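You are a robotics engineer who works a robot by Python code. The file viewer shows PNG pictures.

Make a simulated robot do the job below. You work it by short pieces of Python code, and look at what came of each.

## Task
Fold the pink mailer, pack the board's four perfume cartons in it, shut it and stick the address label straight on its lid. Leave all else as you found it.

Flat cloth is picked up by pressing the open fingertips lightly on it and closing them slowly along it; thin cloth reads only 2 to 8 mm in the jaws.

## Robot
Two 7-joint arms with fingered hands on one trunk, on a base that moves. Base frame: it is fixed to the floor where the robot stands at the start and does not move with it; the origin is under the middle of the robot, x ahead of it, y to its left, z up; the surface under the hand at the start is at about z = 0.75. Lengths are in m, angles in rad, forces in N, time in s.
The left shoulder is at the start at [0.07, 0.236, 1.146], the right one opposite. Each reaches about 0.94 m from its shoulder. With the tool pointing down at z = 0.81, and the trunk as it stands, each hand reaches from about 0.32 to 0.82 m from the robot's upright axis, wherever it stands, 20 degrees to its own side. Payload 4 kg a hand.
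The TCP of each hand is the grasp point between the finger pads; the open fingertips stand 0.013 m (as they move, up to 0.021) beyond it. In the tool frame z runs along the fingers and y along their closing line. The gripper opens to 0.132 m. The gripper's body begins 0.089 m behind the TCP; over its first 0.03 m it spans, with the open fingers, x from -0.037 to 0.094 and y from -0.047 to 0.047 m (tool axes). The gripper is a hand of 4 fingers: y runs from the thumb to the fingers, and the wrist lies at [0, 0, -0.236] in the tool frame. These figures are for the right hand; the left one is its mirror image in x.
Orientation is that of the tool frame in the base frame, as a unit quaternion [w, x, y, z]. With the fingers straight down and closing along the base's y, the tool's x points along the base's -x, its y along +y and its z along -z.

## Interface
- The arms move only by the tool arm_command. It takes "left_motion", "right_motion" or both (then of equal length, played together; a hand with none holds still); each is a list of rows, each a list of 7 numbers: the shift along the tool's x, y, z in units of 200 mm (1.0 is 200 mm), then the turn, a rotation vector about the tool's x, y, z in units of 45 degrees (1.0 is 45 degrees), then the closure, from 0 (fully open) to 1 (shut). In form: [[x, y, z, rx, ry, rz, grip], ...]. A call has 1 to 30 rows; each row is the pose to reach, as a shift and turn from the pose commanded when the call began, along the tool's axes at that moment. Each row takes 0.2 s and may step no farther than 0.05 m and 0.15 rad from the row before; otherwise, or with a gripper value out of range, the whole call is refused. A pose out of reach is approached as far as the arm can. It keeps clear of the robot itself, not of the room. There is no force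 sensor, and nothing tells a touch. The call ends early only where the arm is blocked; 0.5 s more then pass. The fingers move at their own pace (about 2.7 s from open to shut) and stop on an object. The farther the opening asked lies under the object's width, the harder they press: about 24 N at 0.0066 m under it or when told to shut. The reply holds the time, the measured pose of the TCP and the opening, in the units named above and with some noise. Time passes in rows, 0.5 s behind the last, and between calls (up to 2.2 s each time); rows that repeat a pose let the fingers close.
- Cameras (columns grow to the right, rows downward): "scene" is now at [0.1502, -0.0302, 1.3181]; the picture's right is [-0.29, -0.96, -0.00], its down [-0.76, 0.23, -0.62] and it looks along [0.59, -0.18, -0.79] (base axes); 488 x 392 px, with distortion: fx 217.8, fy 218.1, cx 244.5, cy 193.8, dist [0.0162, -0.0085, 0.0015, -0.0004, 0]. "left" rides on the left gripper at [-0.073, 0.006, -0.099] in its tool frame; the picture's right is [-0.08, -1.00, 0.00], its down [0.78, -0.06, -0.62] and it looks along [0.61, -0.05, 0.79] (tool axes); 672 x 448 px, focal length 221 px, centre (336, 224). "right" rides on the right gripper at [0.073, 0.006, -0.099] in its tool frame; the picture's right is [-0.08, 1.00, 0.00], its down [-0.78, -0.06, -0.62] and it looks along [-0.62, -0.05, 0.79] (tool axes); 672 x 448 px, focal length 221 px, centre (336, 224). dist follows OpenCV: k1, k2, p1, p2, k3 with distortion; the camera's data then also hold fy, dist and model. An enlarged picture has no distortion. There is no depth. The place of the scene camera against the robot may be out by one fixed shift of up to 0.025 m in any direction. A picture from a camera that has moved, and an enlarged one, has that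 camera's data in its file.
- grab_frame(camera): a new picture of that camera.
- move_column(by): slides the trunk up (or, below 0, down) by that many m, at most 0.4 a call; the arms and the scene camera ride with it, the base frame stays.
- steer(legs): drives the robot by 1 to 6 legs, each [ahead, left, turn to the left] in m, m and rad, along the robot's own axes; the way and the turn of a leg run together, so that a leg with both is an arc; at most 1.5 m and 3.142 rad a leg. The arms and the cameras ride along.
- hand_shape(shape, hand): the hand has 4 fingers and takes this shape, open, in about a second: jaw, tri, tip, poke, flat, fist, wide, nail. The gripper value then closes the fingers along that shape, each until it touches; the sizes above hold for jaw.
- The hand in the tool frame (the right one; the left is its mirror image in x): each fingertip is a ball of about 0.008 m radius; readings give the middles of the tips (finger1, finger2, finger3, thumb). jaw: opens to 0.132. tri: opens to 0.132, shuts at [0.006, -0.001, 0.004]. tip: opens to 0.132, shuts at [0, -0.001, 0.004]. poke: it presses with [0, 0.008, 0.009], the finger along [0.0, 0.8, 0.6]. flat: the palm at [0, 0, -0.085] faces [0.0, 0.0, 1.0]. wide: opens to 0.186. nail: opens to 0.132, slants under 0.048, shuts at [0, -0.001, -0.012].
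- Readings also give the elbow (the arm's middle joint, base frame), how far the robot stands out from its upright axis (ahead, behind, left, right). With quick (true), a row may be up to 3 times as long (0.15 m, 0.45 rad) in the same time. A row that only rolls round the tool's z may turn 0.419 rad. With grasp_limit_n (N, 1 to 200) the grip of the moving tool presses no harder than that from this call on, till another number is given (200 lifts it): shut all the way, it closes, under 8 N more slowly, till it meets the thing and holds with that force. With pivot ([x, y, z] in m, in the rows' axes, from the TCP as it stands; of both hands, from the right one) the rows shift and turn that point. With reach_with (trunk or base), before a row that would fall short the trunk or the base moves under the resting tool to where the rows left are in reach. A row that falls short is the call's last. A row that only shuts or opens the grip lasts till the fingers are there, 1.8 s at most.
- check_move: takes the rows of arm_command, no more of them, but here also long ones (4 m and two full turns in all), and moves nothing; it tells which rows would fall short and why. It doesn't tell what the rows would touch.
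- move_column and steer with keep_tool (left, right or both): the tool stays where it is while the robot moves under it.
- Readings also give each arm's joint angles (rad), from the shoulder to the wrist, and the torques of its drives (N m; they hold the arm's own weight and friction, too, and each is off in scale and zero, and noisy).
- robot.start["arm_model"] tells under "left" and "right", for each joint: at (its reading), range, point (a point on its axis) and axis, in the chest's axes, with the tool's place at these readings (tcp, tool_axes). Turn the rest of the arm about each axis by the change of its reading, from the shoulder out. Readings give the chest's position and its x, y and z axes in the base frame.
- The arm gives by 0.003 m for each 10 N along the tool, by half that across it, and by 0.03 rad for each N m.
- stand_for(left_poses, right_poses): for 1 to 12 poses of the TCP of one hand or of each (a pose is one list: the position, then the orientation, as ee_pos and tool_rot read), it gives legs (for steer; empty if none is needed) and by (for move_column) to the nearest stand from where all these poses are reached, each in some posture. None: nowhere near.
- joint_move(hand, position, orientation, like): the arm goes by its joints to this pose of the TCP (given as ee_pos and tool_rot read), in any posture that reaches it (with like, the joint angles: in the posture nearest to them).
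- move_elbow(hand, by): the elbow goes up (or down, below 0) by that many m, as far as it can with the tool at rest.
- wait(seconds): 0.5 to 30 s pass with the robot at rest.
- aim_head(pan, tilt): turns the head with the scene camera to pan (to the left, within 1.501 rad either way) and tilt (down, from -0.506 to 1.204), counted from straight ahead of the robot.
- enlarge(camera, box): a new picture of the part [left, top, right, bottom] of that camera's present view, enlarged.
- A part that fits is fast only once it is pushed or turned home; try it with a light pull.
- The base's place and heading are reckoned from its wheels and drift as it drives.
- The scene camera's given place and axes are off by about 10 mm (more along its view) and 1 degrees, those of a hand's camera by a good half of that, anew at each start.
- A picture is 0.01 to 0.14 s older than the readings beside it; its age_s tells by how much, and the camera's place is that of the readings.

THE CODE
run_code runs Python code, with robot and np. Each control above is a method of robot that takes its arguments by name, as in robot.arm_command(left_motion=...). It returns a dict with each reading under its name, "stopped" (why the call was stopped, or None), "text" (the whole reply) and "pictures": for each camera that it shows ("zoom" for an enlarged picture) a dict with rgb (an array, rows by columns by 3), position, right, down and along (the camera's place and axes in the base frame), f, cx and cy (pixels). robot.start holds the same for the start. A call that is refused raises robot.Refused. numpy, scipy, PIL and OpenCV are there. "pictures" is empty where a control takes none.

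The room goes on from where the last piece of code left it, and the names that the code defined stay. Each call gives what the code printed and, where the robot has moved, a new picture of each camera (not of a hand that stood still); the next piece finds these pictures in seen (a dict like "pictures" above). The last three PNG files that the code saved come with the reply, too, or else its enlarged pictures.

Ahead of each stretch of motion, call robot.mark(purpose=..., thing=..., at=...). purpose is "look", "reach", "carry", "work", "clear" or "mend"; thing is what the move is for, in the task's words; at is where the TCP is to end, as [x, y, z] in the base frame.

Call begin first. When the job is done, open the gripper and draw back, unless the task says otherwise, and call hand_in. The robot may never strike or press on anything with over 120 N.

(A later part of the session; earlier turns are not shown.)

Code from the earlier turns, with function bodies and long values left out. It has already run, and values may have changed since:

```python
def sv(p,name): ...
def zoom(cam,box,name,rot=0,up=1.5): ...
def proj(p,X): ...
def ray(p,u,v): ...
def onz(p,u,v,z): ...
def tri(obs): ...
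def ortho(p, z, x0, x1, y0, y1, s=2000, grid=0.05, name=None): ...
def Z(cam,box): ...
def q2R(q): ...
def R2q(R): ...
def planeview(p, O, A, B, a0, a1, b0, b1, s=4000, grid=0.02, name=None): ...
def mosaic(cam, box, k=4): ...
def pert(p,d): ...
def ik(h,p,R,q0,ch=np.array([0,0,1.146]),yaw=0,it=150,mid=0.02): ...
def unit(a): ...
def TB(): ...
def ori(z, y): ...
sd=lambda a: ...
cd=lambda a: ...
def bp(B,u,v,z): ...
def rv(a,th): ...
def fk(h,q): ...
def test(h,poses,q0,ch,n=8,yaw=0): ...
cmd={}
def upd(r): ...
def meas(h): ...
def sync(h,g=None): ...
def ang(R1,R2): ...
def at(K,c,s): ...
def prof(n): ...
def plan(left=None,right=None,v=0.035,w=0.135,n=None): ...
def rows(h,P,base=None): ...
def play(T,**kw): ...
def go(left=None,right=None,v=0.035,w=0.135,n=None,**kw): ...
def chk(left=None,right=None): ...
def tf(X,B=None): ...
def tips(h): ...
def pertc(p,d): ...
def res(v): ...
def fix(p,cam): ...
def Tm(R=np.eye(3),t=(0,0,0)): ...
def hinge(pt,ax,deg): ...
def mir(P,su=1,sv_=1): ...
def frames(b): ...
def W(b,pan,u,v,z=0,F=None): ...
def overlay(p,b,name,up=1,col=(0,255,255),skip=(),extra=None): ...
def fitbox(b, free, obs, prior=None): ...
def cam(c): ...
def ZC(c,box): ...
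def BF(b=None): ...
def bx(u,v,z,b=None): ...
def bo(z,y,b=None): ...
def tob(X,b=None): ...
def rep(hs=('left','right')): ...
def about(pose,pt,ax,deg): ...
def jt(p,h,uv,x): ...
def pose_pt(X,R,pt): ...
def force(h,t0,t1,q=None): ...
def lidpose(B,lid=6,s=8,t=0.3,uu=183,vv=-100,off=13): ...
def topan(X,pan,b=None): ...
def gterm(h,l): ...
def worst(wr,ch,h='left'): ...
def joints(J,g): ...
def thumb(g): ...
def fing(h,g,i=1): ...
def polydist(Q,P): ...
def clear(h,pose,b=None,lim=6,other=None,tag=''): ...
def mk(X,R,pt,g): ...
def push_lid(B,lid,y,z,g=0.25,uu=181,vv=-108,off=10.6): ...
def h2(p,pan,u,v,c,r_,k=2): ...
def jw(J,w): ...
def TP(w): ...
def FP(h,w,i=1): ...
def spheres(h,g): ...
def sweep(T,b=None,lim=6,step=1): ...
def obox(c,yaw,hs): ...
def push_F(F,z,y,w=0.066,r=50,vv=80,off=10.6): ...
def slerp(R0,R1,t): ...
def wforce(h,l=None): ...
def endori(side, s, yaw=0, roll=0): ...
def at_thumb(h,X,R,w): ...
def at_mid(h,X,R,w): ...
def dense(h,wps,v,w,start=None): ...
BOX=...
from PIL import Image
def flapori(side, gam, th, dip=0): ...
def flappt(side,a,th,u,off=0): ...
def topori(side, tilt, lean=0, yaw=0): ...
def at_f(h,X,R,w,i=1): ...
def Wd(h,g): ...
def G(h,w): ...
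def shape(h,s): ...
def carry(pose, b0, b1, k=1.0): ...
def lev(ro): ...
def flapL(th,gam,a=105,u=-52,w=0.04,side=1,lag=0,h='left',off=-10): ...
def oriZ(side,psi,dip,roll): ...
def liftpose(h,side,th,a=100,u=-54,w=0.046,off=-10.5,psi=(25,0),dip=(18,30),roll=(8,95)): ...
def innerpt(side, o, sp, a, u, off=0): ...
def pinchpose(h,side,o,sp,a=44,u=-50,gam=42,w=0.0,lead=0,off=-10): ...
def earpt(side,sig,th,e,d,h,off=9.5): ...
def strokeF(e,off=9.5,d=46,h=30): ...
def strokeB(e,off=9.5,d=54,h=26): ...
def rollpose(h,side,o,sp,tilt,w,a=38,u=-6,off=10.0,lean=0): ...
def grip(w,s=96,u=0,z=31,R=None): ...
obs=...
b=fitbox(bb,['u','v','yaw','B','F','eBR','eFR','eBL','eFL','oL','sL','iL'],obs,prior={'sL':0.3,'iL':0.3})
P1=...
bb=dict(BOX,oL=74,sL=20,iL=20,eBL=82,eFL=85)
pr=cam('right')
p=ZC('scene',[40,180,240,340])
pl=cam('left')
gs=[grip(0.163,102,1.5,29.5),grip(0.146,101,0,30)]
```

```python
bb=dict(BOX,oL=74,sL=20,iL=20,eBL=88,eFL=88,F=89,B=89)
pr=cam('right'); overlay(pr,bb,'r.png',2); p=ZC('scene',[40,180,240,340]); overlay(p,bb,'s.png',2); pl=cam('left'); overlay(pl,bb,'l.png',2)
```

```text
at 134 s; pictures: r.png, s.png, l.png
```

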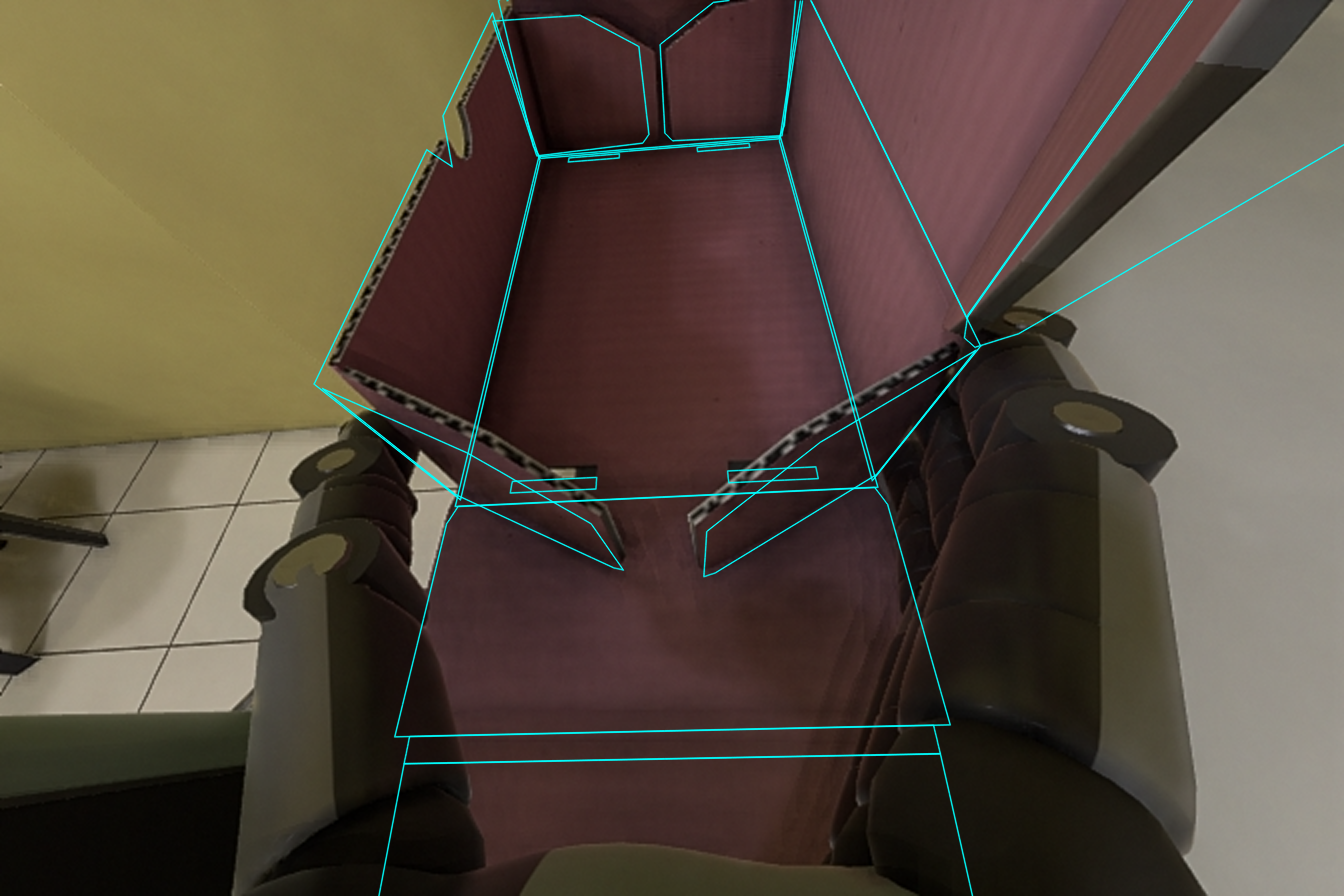

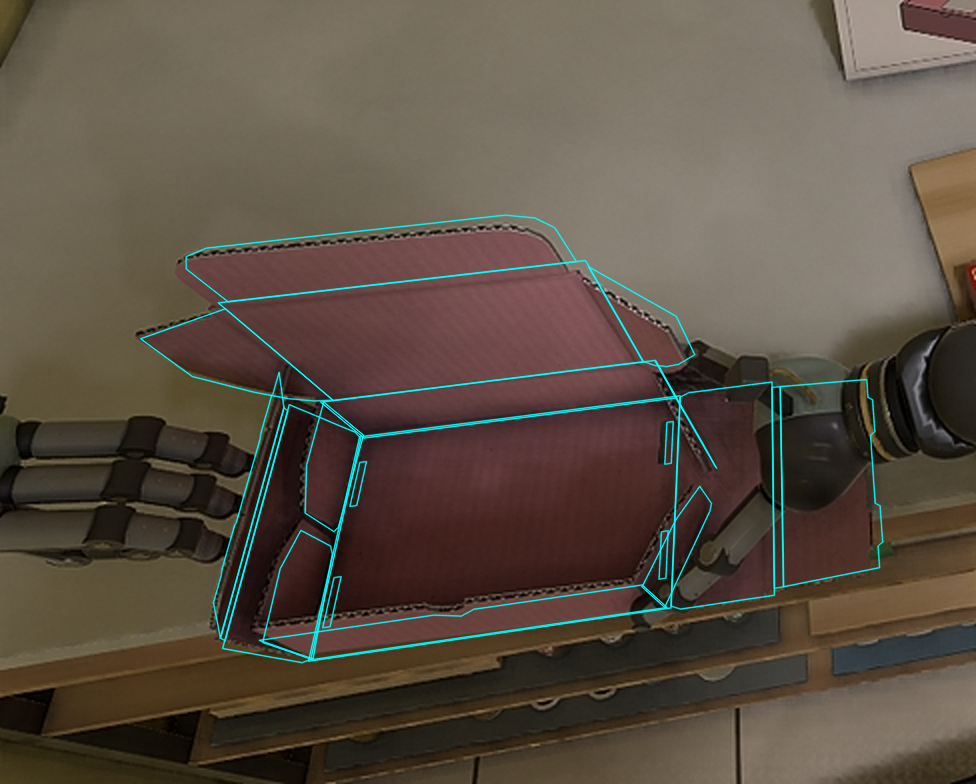

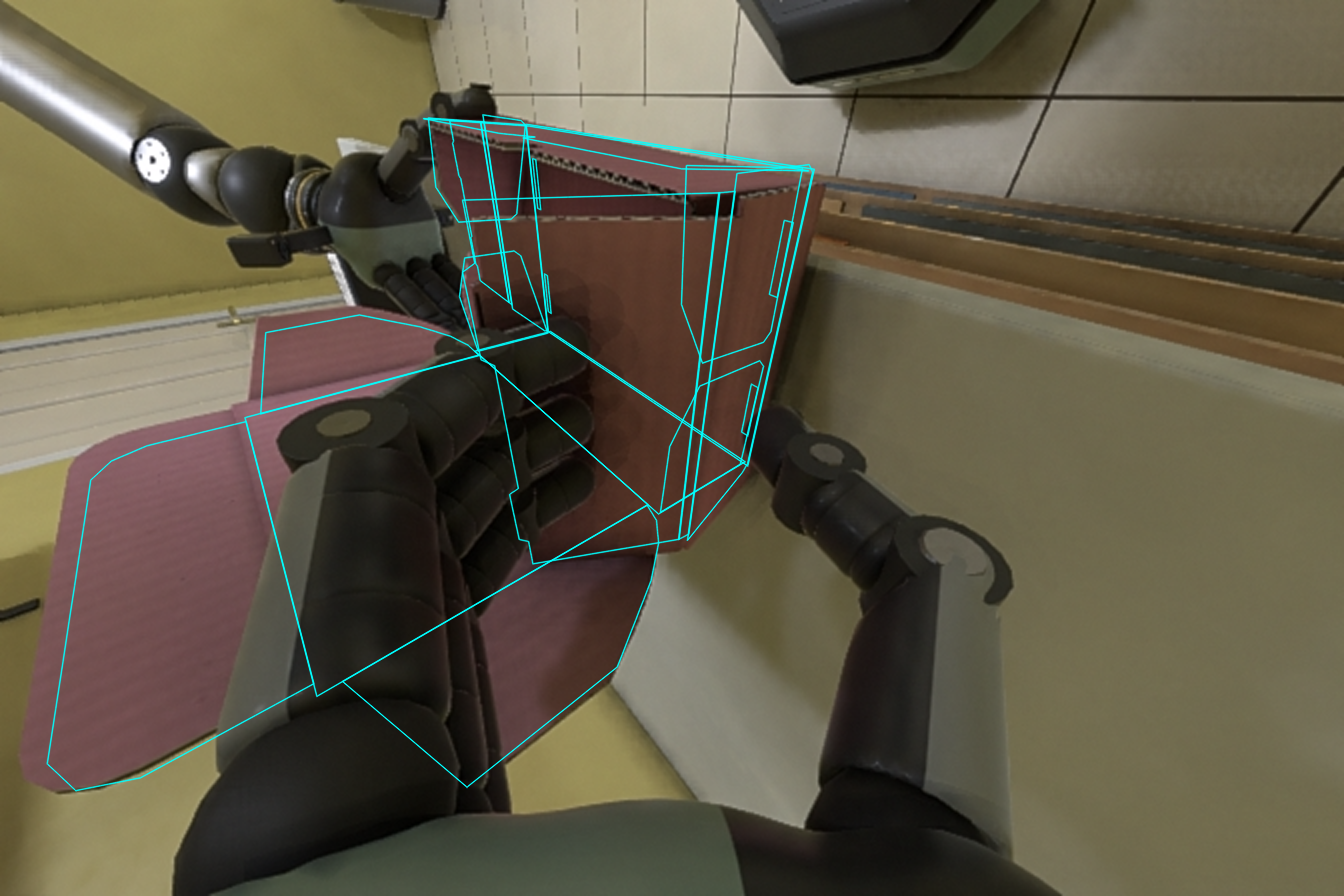

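```python
obs=[h2(pr,'base',-22,-99.7,597,465),h2(pr,'base',-22,-104,597,477),h2(pr,'base',22,-99.7,728,462),h2(pr,'base',22,104,701,143),h2(pr,'base',-51,104,573,154),
h2(pr,'F',-132,-105.3,333,364),h2(pr,'F',-132,105.3,503,8),h2(pr,'F',-121,0,467,150),h2(pr,'eFR',-114,-170,600,508),h2(pr,'eBR',114,-170,692,517),h2(pr,'B',131.5,-105.3,952,335),h2(pr,'eFL',-114,170,655,50),h2(pr,'eBL',114,170,663,48),
h2(p,'lid',266,-97.5,577,270),h2(p,'dL',240,151.5,136,334),h2(p,'F',-132,105.3,257,627),h2(pl,'iL',-63.3,239.2,462,219),h2(pl,'oL',-70.5,172.2,738,196),h2(pl,'oL',-68,108,826,183),h2(pl,'oL',70.5,172.2,690,549),h2(pl,'F',-132,105.3,690,196)]
b=fitbox(bb,['u','v','yaw','B','F','eBR','eFR','eBL','eFL','oL','sL','iL','lid'],obs,prior={'sL':0.3,'iL':0.3,'eBL':0.3,'eFL':0.3})
z1=ZC('right',[230,0,430,133]); overlay(z1,b,'r.png',2)
Image.fromarray(z1['rgb']).resize((1344,896),Image.LANCZOS).save('r2.png')
z2=ZC('left',[280,60,430,160]); Image.fromarray(z2['rgb']).resize((1344,896),Image.LANCZOS).save('l.png')
```

```text
{'u': -168.5, 'v': -58.7, 'yaw': -2.5, 'B': 92.6, 'F': 91.3, 'eBR': 61.4, 'eFR': 63.8, 'eBL': 85.7, 'eFL': 89.3, 'oL': 76.9, 'sL': 19.2, 'iL': 18.1, 'lid': -3.7} res [0.3 0.5 1.1 0.9 1.6 0.7 2.3 3.7 0.1 1.3 1.5 2.3 0.4 2.  2.1 2.8 1.8 1.9
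 2.4 2.9 1.2]
at 134 s; pictures: r.png, r2.png, l.png
```

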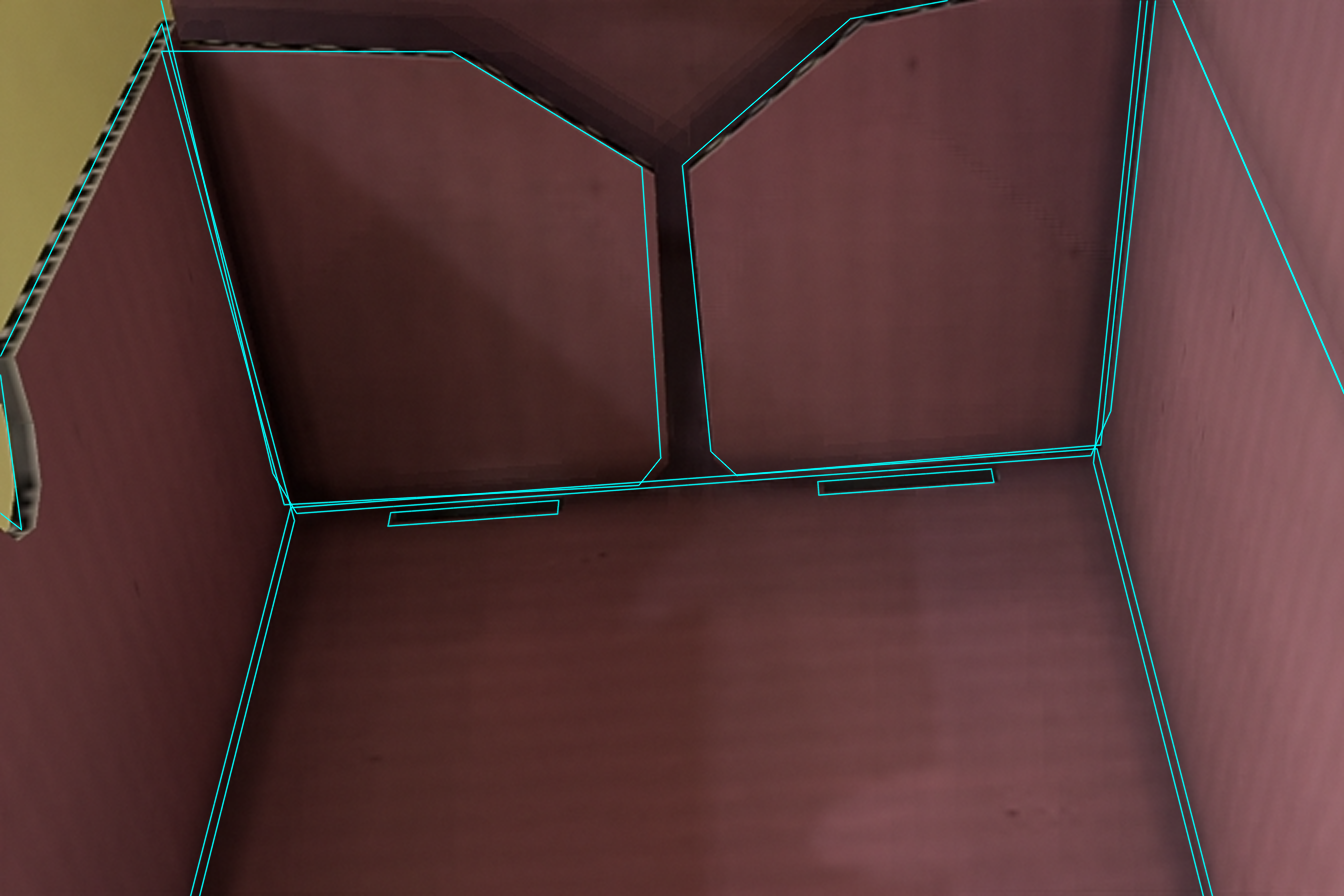

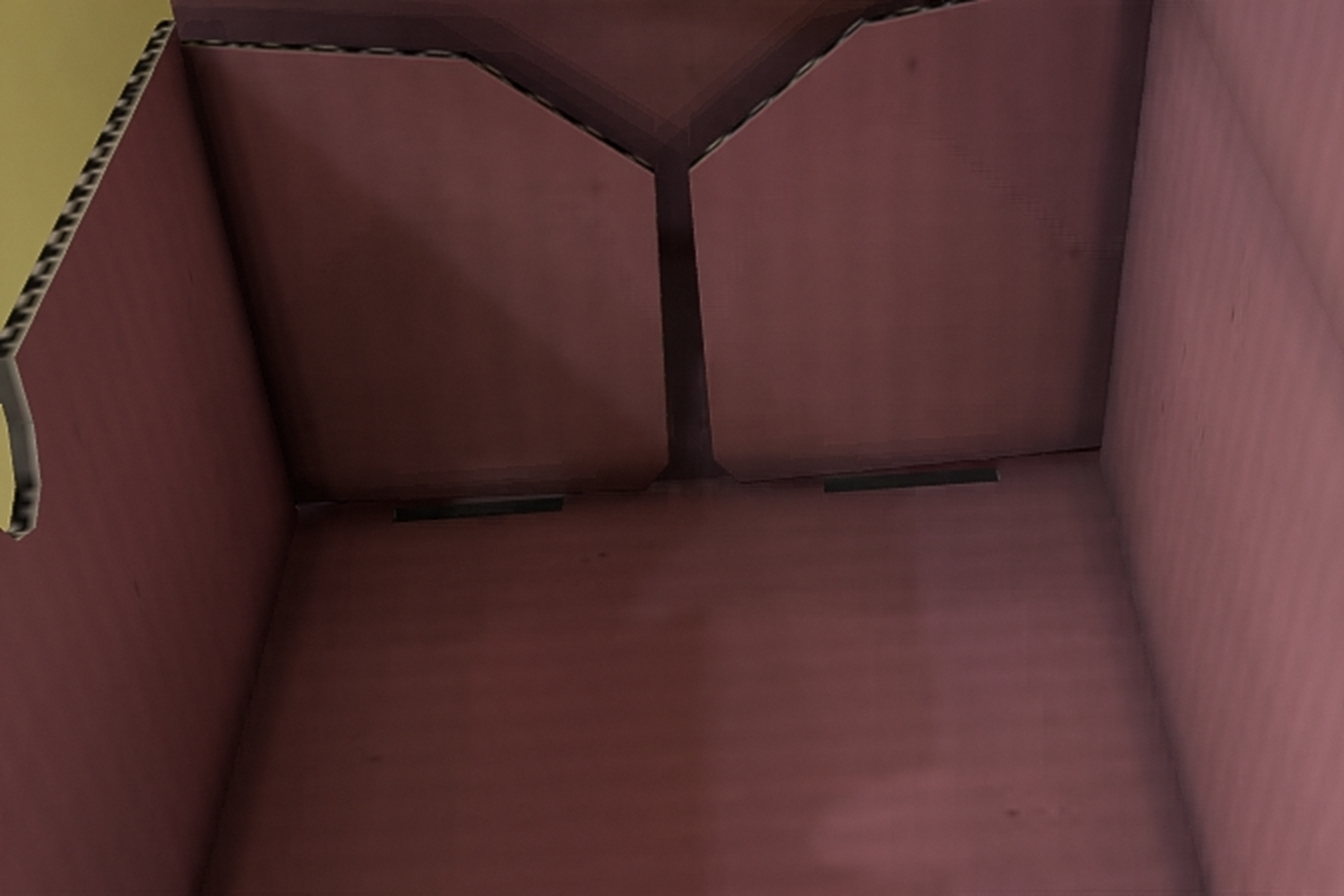

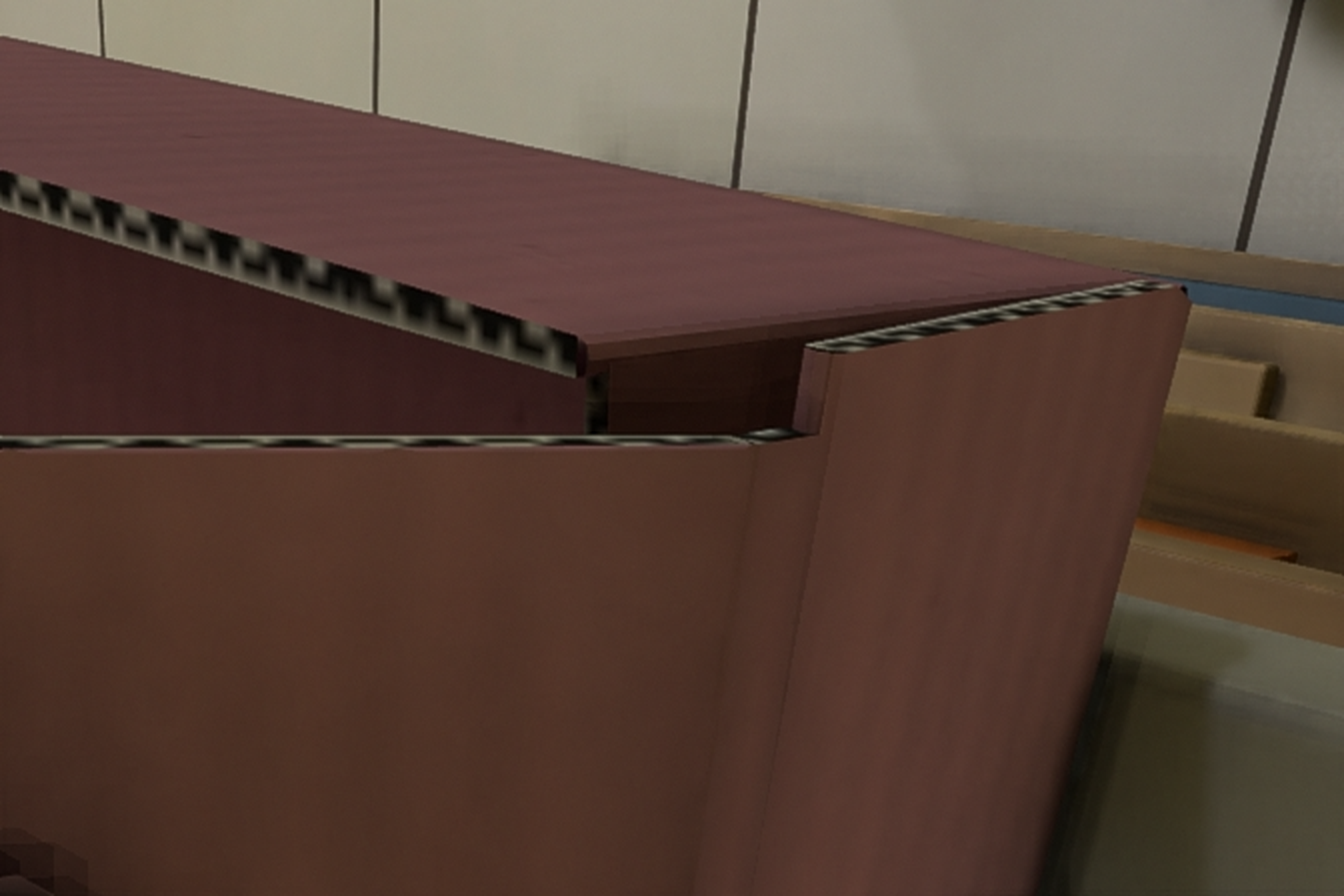

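```python
BOX.update(b,B=90,F=89,lid=-2)
print(np.round([tob(x) for x in tips('left')],1))
g3=(cmd['right'][0],cmd['right'][1],G('right',0.150))
P2=[rollpose('left',1,o,sp,t,w,a=a,u=-5)+(0.011,) for o,sp,t,w,a in [(85,45,48,.05,42),(90,60,45,.054,41),(90,75,41,.054,40),(90,88,36,.053,40),(90,98,31,.051,40)]]
robot.mark(purpose='work',thing='pink mailer: roll the left side wall over the ears',at=[float(x) for x in P2[-1][0]])
TL=plan(left=P2); n=len(TL['left']); TL['right']=[g3]*n; print(n)
r=play(TL); rep()
bb=dict(BOX,oL=90,sL=49,iL=49,eBL=90,eFL=90)
pr=cam('right'); overlay(pr,bb,'r.png',2); p=ZC('scene',[60,230,160,310]); overlay(p,bb,'s.png',2); pl=cam('left'); overlay(pl,bb,'l.png',2)
```

```text
[[-33.7 113.1 110.8]
 [-10.9 112.9 110.9]
 [ 12.3 113.8 111.4]
 [-10.8 154.   66. ]]
7
left t=135.7 tcp(box) [-6.4 93.3 60.1] err [-1.5 -0.5  0.7] rot [-0.31 -0.02 -0.01] w 0.0503 elb [0.218 0.356 1.219] q [ 0.95  1.08 -1.43  1.49 -1.03  0.29  0.18]
   tool [[-23.1, 33.3, 4.4], [-0.2, 32.7, 5.3], [22.8, 33.8, 6.1], [-0.5, -34.4, 4.5]]
   box [[-29.6, 62.6, 73.6], [-6.7, 62.6, 72.6], [16.3, 61.2, 72.5], [-6.9, 120.4, 38.4]] tq [15.85, 8.55, 8.86, 2.45, 0.01, 0.52, 0.17]
right t=135.7 tcp(box) [   2.2 -105.6   31.7] err [ 2.2 -0.2  1.6] rot [-0.05  0.38  0.45] w 0.141 elb [ 0.223 -0.547  1.049] q [ 0.52  0.51 -1.35  1.44 -0.3   0.23  2.03]
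   tool [[22.5, 78.8, 2.3], [0.2, 78.3, 1.5], [-23.4, 76.6, 3.1], [-0.1, -77.1, 2.2]]
   box [[80.3, -92.7, 52.9], [80.4, -101.9, 32.6], [79.3, -109.3, 10.1], [-74.9, -105.9, 29.6]] tq [12.68, 0.45, 5.28, 5.61, 0.85, 0.53, -0.1]
at 136 s; pictures: scene, right, left, r.png, s.png, l.png
```

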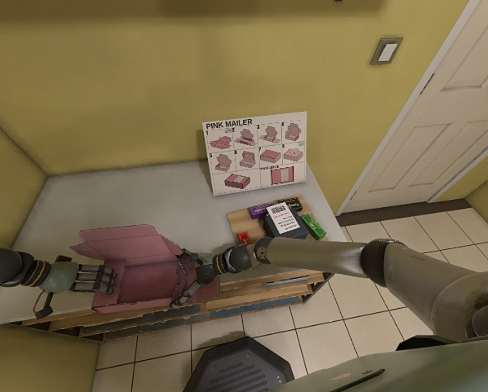

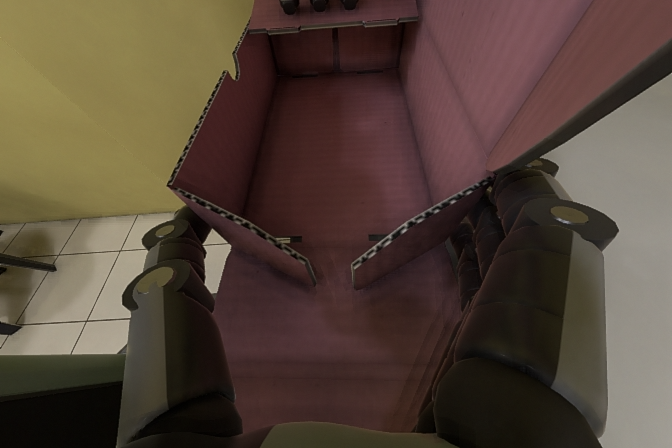

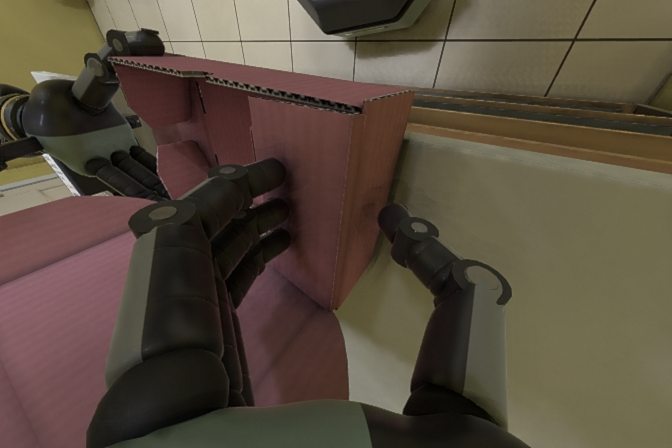

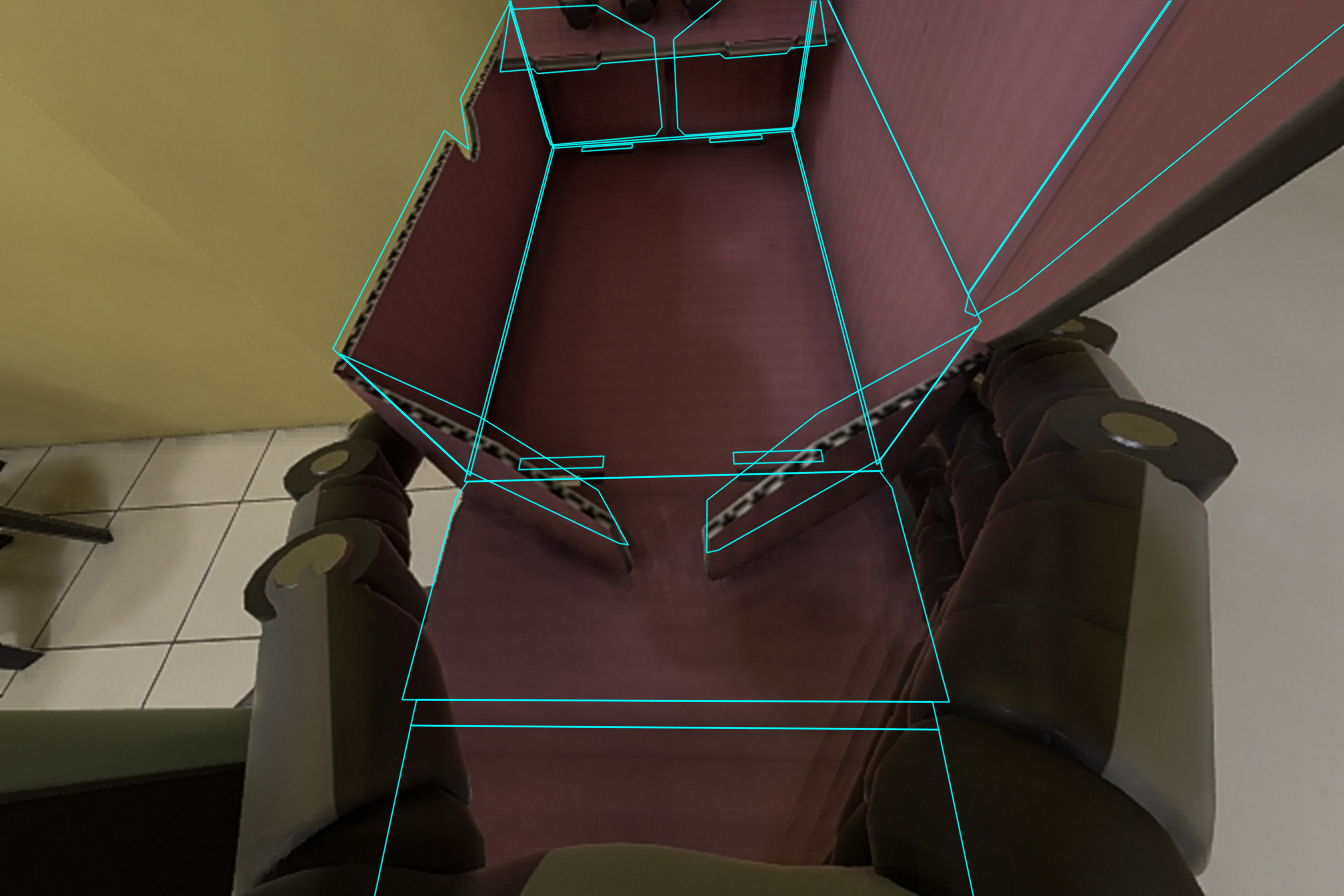

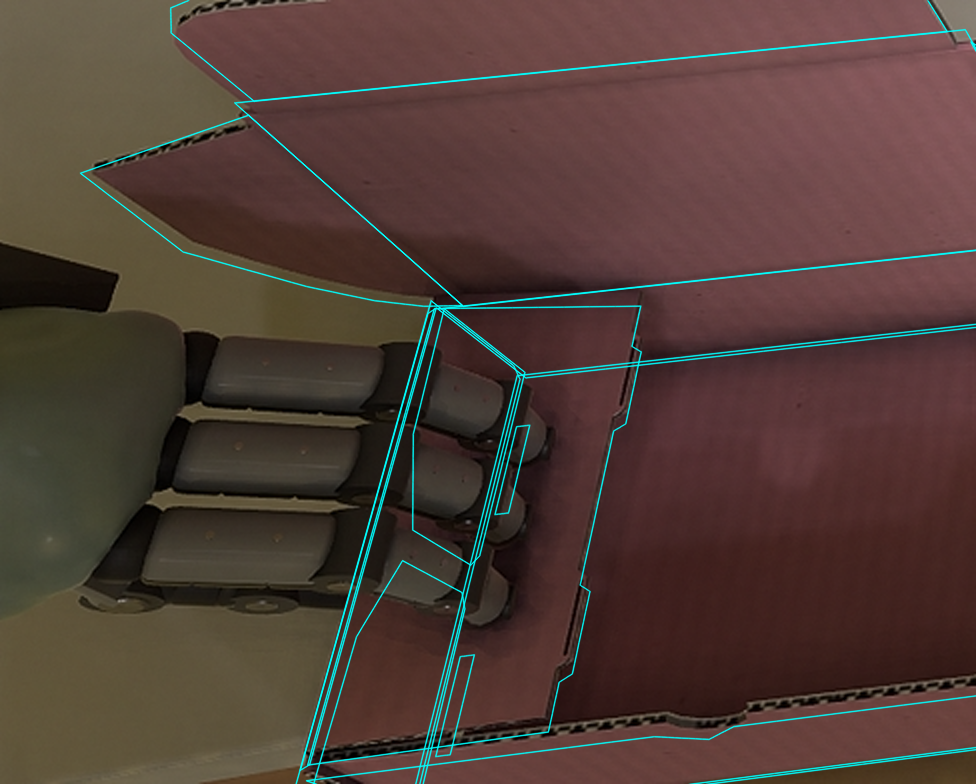

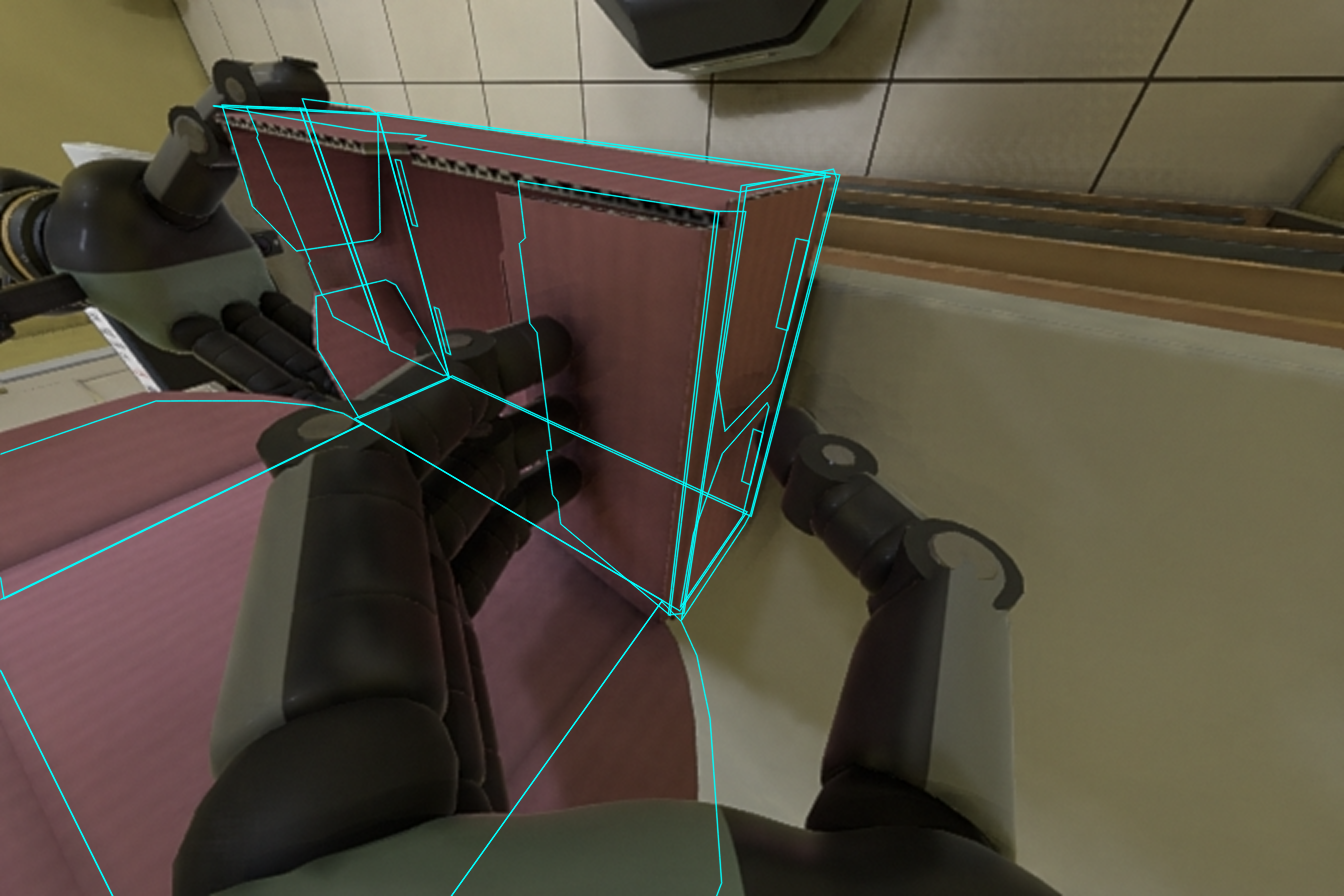

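```python
z2=ZC('left',[235,60,385,160]); Image.fromarray(z2['rgb']).resize((1344,896),Image.LANCZOS).save('l.png')
z3=ZC('left',[255,235,375,315]); Image.fromarray(z3['rgb']).resize((1344,896),Image.LANCZOS).save('l2.png')
z1=ZC('right',[230,0,440,140]); Image.fromarray(z1['rgb']).resize((1344,896),Image.LANCZOS).save('r.png')
```

```text
at 136 s; pictures: l.png, l2.png, r.png
```

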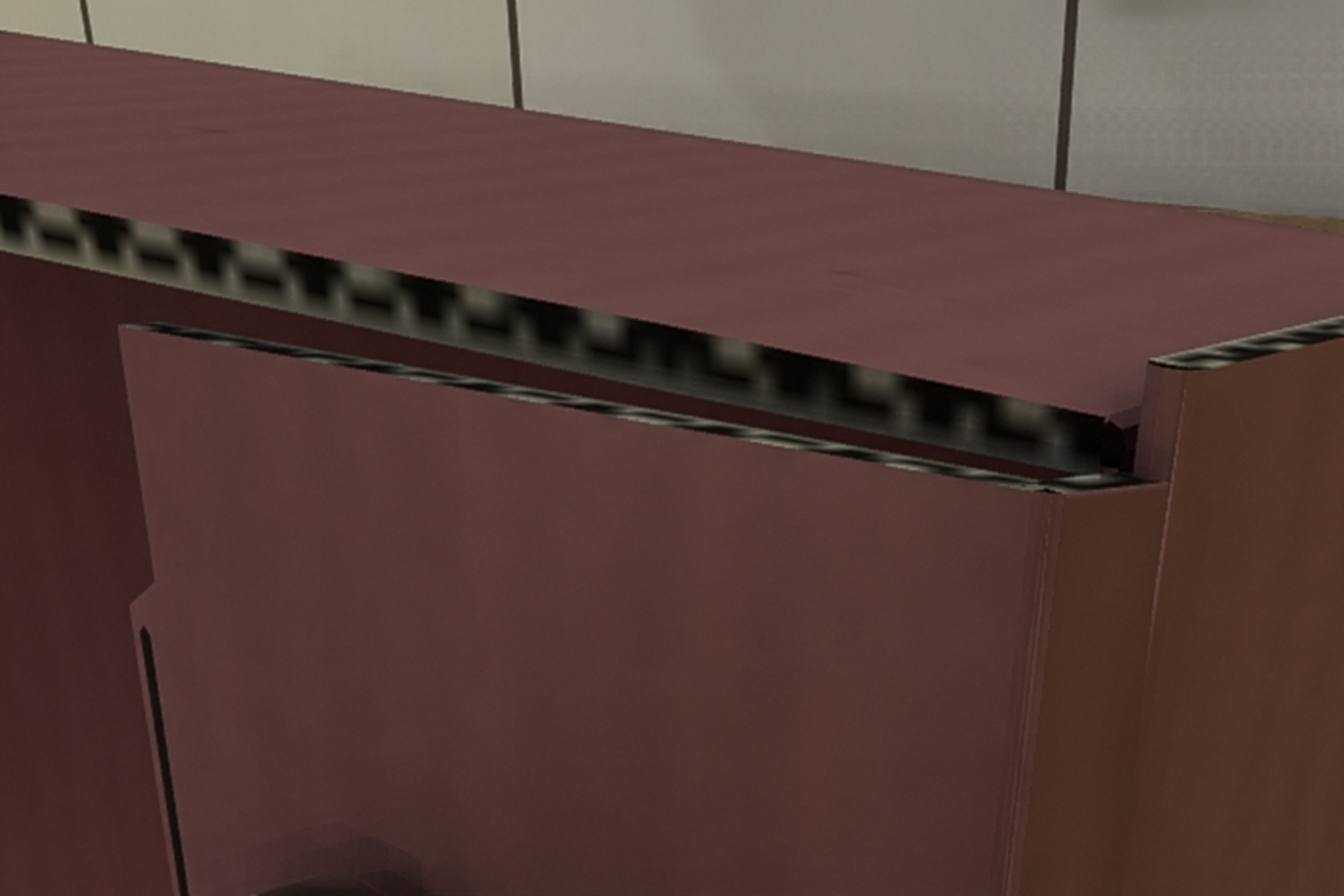

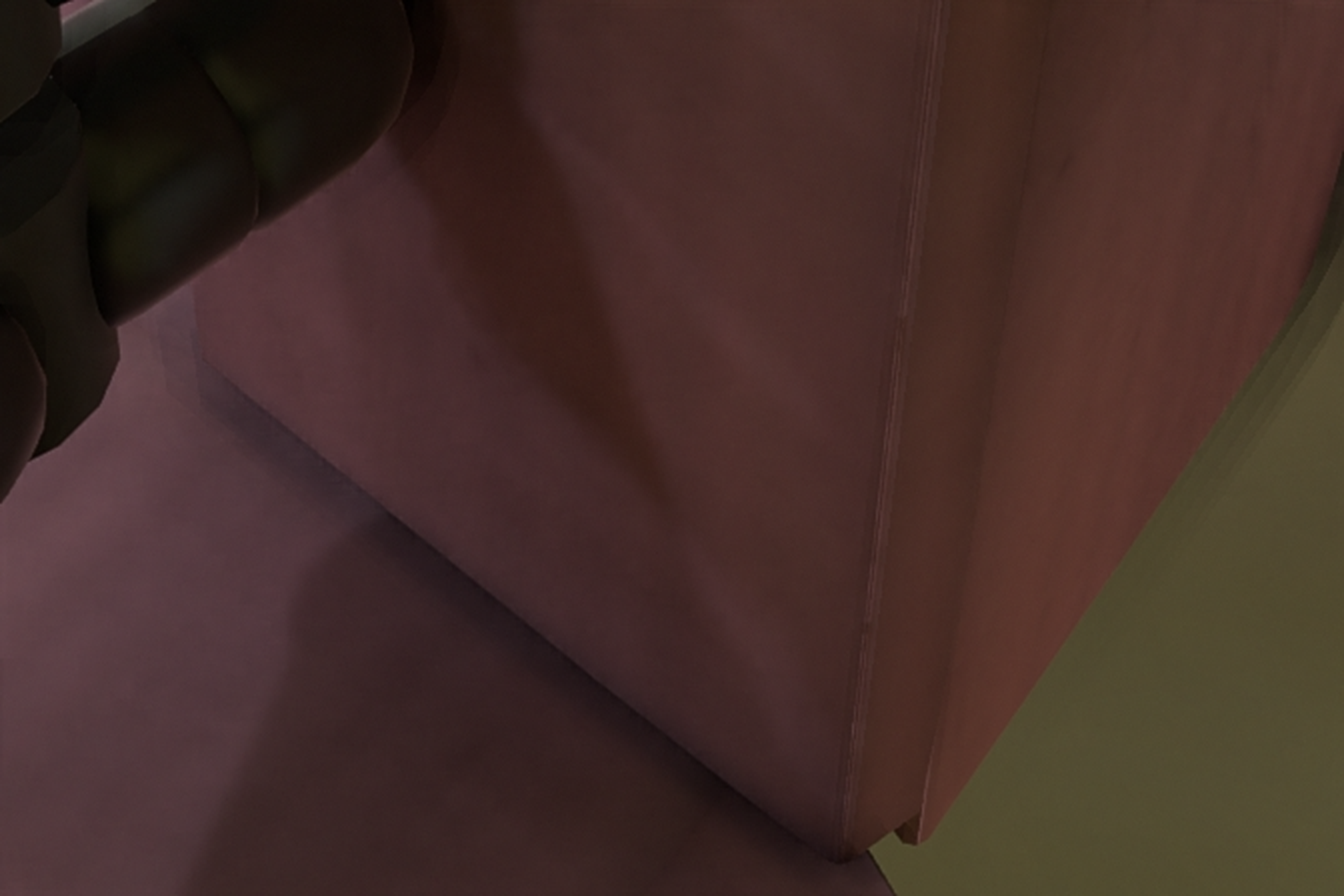

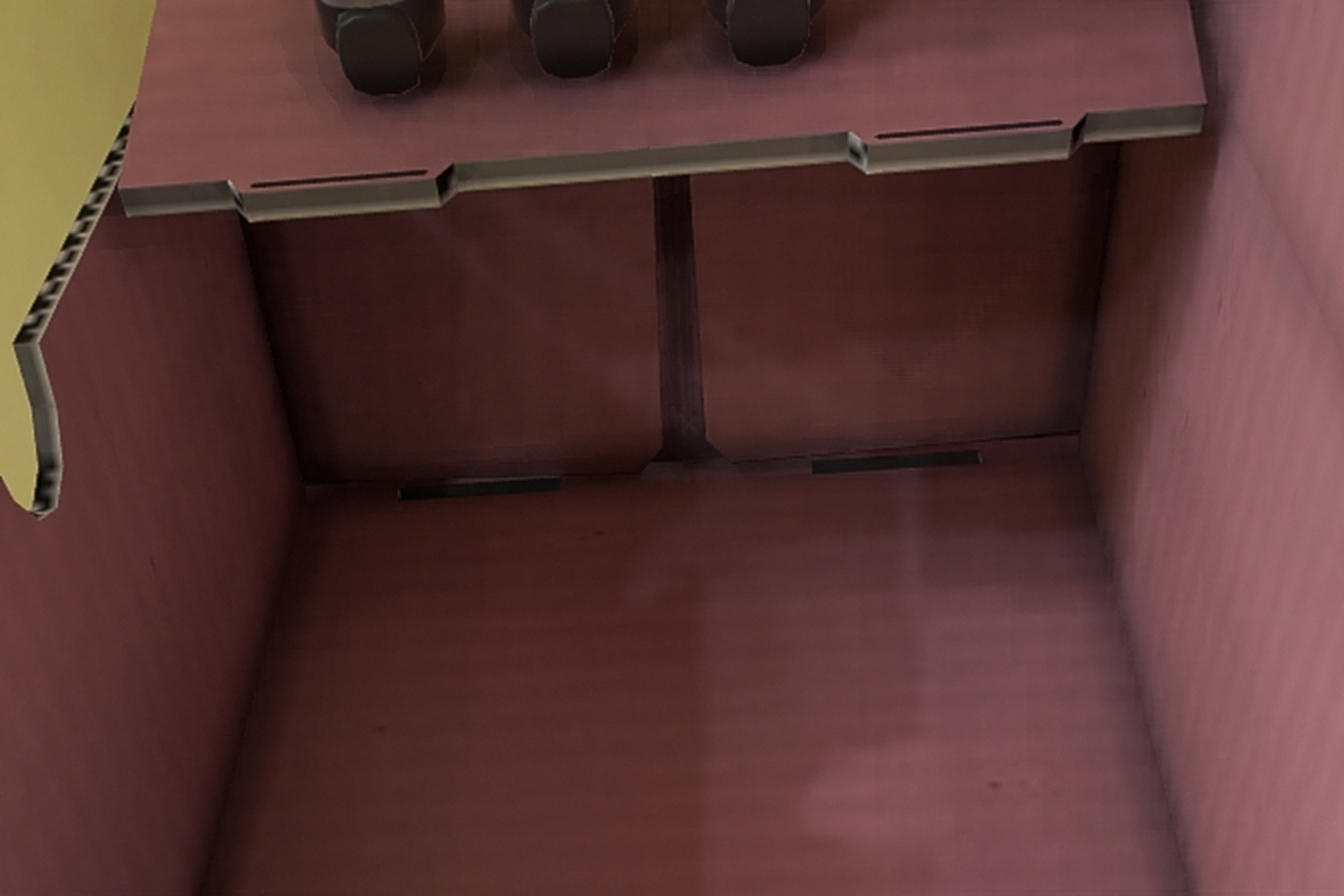

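```python
obs=[h2(z1,'base',-51,104,400,488),h2(z1,'base',-22,99.7,560,490),h2(z1,'base',22,104,813,461),h2(z1,'base',51,99.7,981,463),h2(z1,'iL',-63.3,239.2,120,188),h2(z1,'iL',63.3,239.2,1207,103),
h2(pr,'base',-22,-99.7,603,473),h2(pr,'base',22,-99.7,737,468),h2(pr,'F',-132,-105.3,336,369),h2(pr,'B',131.5,-105.3,986,350),h2(pl,'oL',-68,108,826,182),h2(pl,'iL',-63.3,239.2,497,193),h2(pl,'oL',-70.5,172.2,727,201),h2(pl,'oL',70.5,172.2,675,620),h2(pl,'iL',-66.3,178,704,229),h2(pl,'F',-132,105.3,716,213)]
b=fitbox(bb,['u','v','yaw','B','F','oL','sL','iL'],obs); BOX.update(b); rep()
P3=[rollpose('left',1,o,sp,t,w,a=a,u=-3)+(0.008,) for o,sp,t,w,a in [(90,108,26,.046,40),(90,122,19,.040,40),(90,136,13,.033,39),(90,148,9,.027,38)]]
for x,sp in zip(P3,(108,122,136,148)): clear('left',x[:3],dict(BOX,oL=90,sL=sp/2,iL=sp/2),lim=6)
```

```text
{'u': -167.3, 'v': -64.8, 'yaw': -3.0, 'B': 91.6, 'F': 90.9, 'oL': 87.8, 'sL': 39.9, 'iL': 56.4} res [0.7 0.9 0.5 1.4 1.4 1.  1.  0.6 1.1 2.  5.6 2.  1.6 2.3 2.6 3.5]
left t=135.7 tcp(box) [-8.8 99.3 60.1] err [-1.5 -0.5  0.7] rot [-0.31 -0.02 -0.01] w 0.0503 elb [0.218 0.356 1.219] q [ 0.95  1.08 -1.43  1.49 -1.03  0.29  0.18]
   tool [[-23.1, 33.3, 4.4], [-0.2, 32.7, 5.3], [22.8, 33.8, 6.1], [-0.5, -34.4, 4.5]]
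   box [[-31.6, 68.3, 73.6], [-8.7, 68.6, 72.6], [14.3, 67.4, 72.5], [-9.5, 126.3, 38.4]] tq [15.85, 8.55, 8.86, 2.45, 0.01, 0.52, 0.17]
right t=135.7 tcp(box) [  1.6 -99.6  31.7] err [ 2.2 -0.2  1.6] rot [-0.05  0.38  0.45] w 0.141 elb [ 0.223 -0.547  1.049] q [ 0.52  0.51 -1.35  1.44 -0.3   0.23  2.03]
   tool [[22.5, 78.8, 2.3], [0.2, 78.3, 1.5], [-23.4, 76.6, 3.1], [-0.1, -77.1, 2.2]]
   box [[79.6, -86.0, 52.9], [79.8, -95.1, 32.6], [78.7, -102.6, 10.1], [-75.5, -100.5, 29.6]] tq [12.68, 0.45, 5.28, 5.61, 0.85, 0.53, -0.1]
 [-3, 92, 56] thT-eFL:5 thT-oL:2 f1T-iL:2 f2T-iL:2 f3T-iL:2
 [-3, 92, 50] thT-eFL:4 thT-eBL:5 thT-oL:1 f1T-iL:2 f2T-iL:2 f3T-iL:2
 [-3, 93, 45] thT-eFL:3 thT-eBL:5 thT-oL:0 f1T-iL:2 f2T-iL:2 f3T-iL:2
 [-3, 96, 40] thT-eFL:3 thT-eBL:5 thT-oL:1 f1T-iL:2 f2T-iL:2 f3T-iL:2
at 136 s; pictures: none, as the robot has not moved
```

```python
P3=[rollpose('left',1,o,sp,t,w,a=a,u=-6)+(0.008,) for o,sp,t,w,a in [(89,108,26,.045,37.5),(89,122,19,.039,38),(90,136,13,.032,38),(90,148,9,.026,38)]]
g4=(cmd['right'][0],cmd['right'][1],G('right',0.155))
TL=plan(left=P3,w=0.07); n=len(TL['left']); TL['right']=[g4]*n; print(n)
r=play(TL); rep()
```

```text
7
left t=137.7 tcp(box) [-7.7 92.7 50.3] err [-1.8 -2.6  9.8] rot [-1.25  0.01 -0.03] w 0.0385 elb [0.237 0.343 1.212] q [ 1.    1.   -1.47  1.68 -1.13 -0.17  0.41]
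   tool [[-22.5, 27.2, 4.4], [0.3, 28.5, 4.6], [23.4, 27.4, 5.7], [0.4, -27.0, 2.3]]
   box [[-30.2, 65.1, 50.8], [-7.4, 63.8, 50.8], [15.7, 64.7, 49.6], [-7.2, 118.8, 43.2]] tq [10.34, 7.33, 4.15, -0.71, 0.05, -1.75, 0.2]
right t=137.7 tcp(box) [  0.7 -99.6  30.5] err [ 1.3 -0.3  0.4] rot [-0.11  0.27  0.18] w 0.1555 elb [ 0.222 -0.543  1.055] q [ 0.52  0.5  -1.35  1.44 -0.3   0.23  2.03]
   tool [[22.6, 85.8, -1.5], [-0.3, 83.8, -2.6], [-23.1, 84.9, -1.4], [0.4, -86.5, -4.6]]
   box [[85.8, -89.7, 53.5], [84.5, -99.3, 32.7], [86.2, -106.8, 11.2], [-85.7, -106.6, 31.1]] tq [12.65, 0.88, 5.1, 6.4, 0.72, 0.7, -0.09]
at 138 s; pictures: scene, right, left
```

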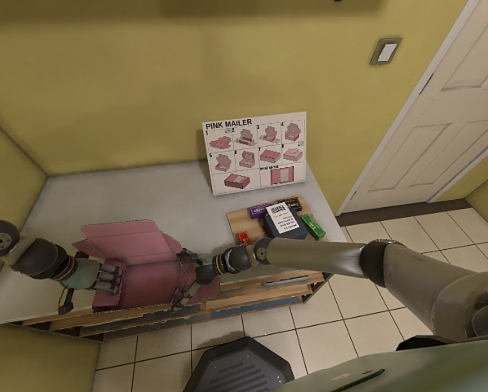

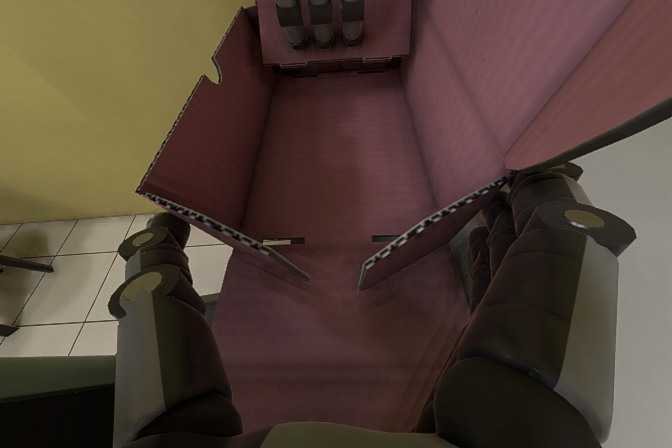

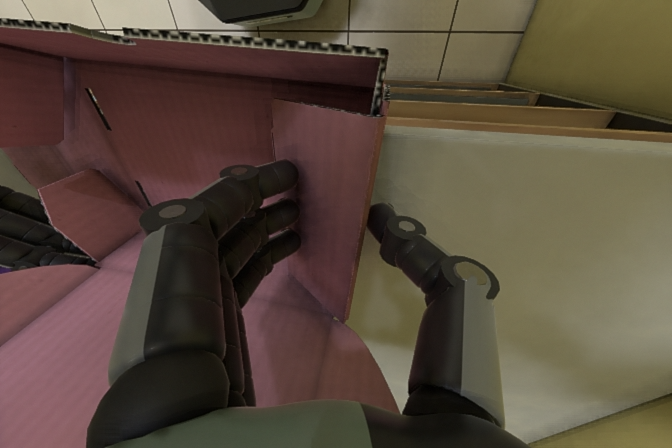

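```python
bb=dict(BOX,oL=90,sL=70,iL=78)
pl=cam('left'); overlay(pl,bb,'l.png',2); pr=cam('right'); overlay(pr,bb,'r0.png',2)
z1=ZC('right',[230,0,440,140]); Image.fromarray(z1['rgb']).resize((1344,896),Image.LANCZOS).save('r.png')
```

```text
at 138 s; pictures: l.png, r0.png, r.png
```

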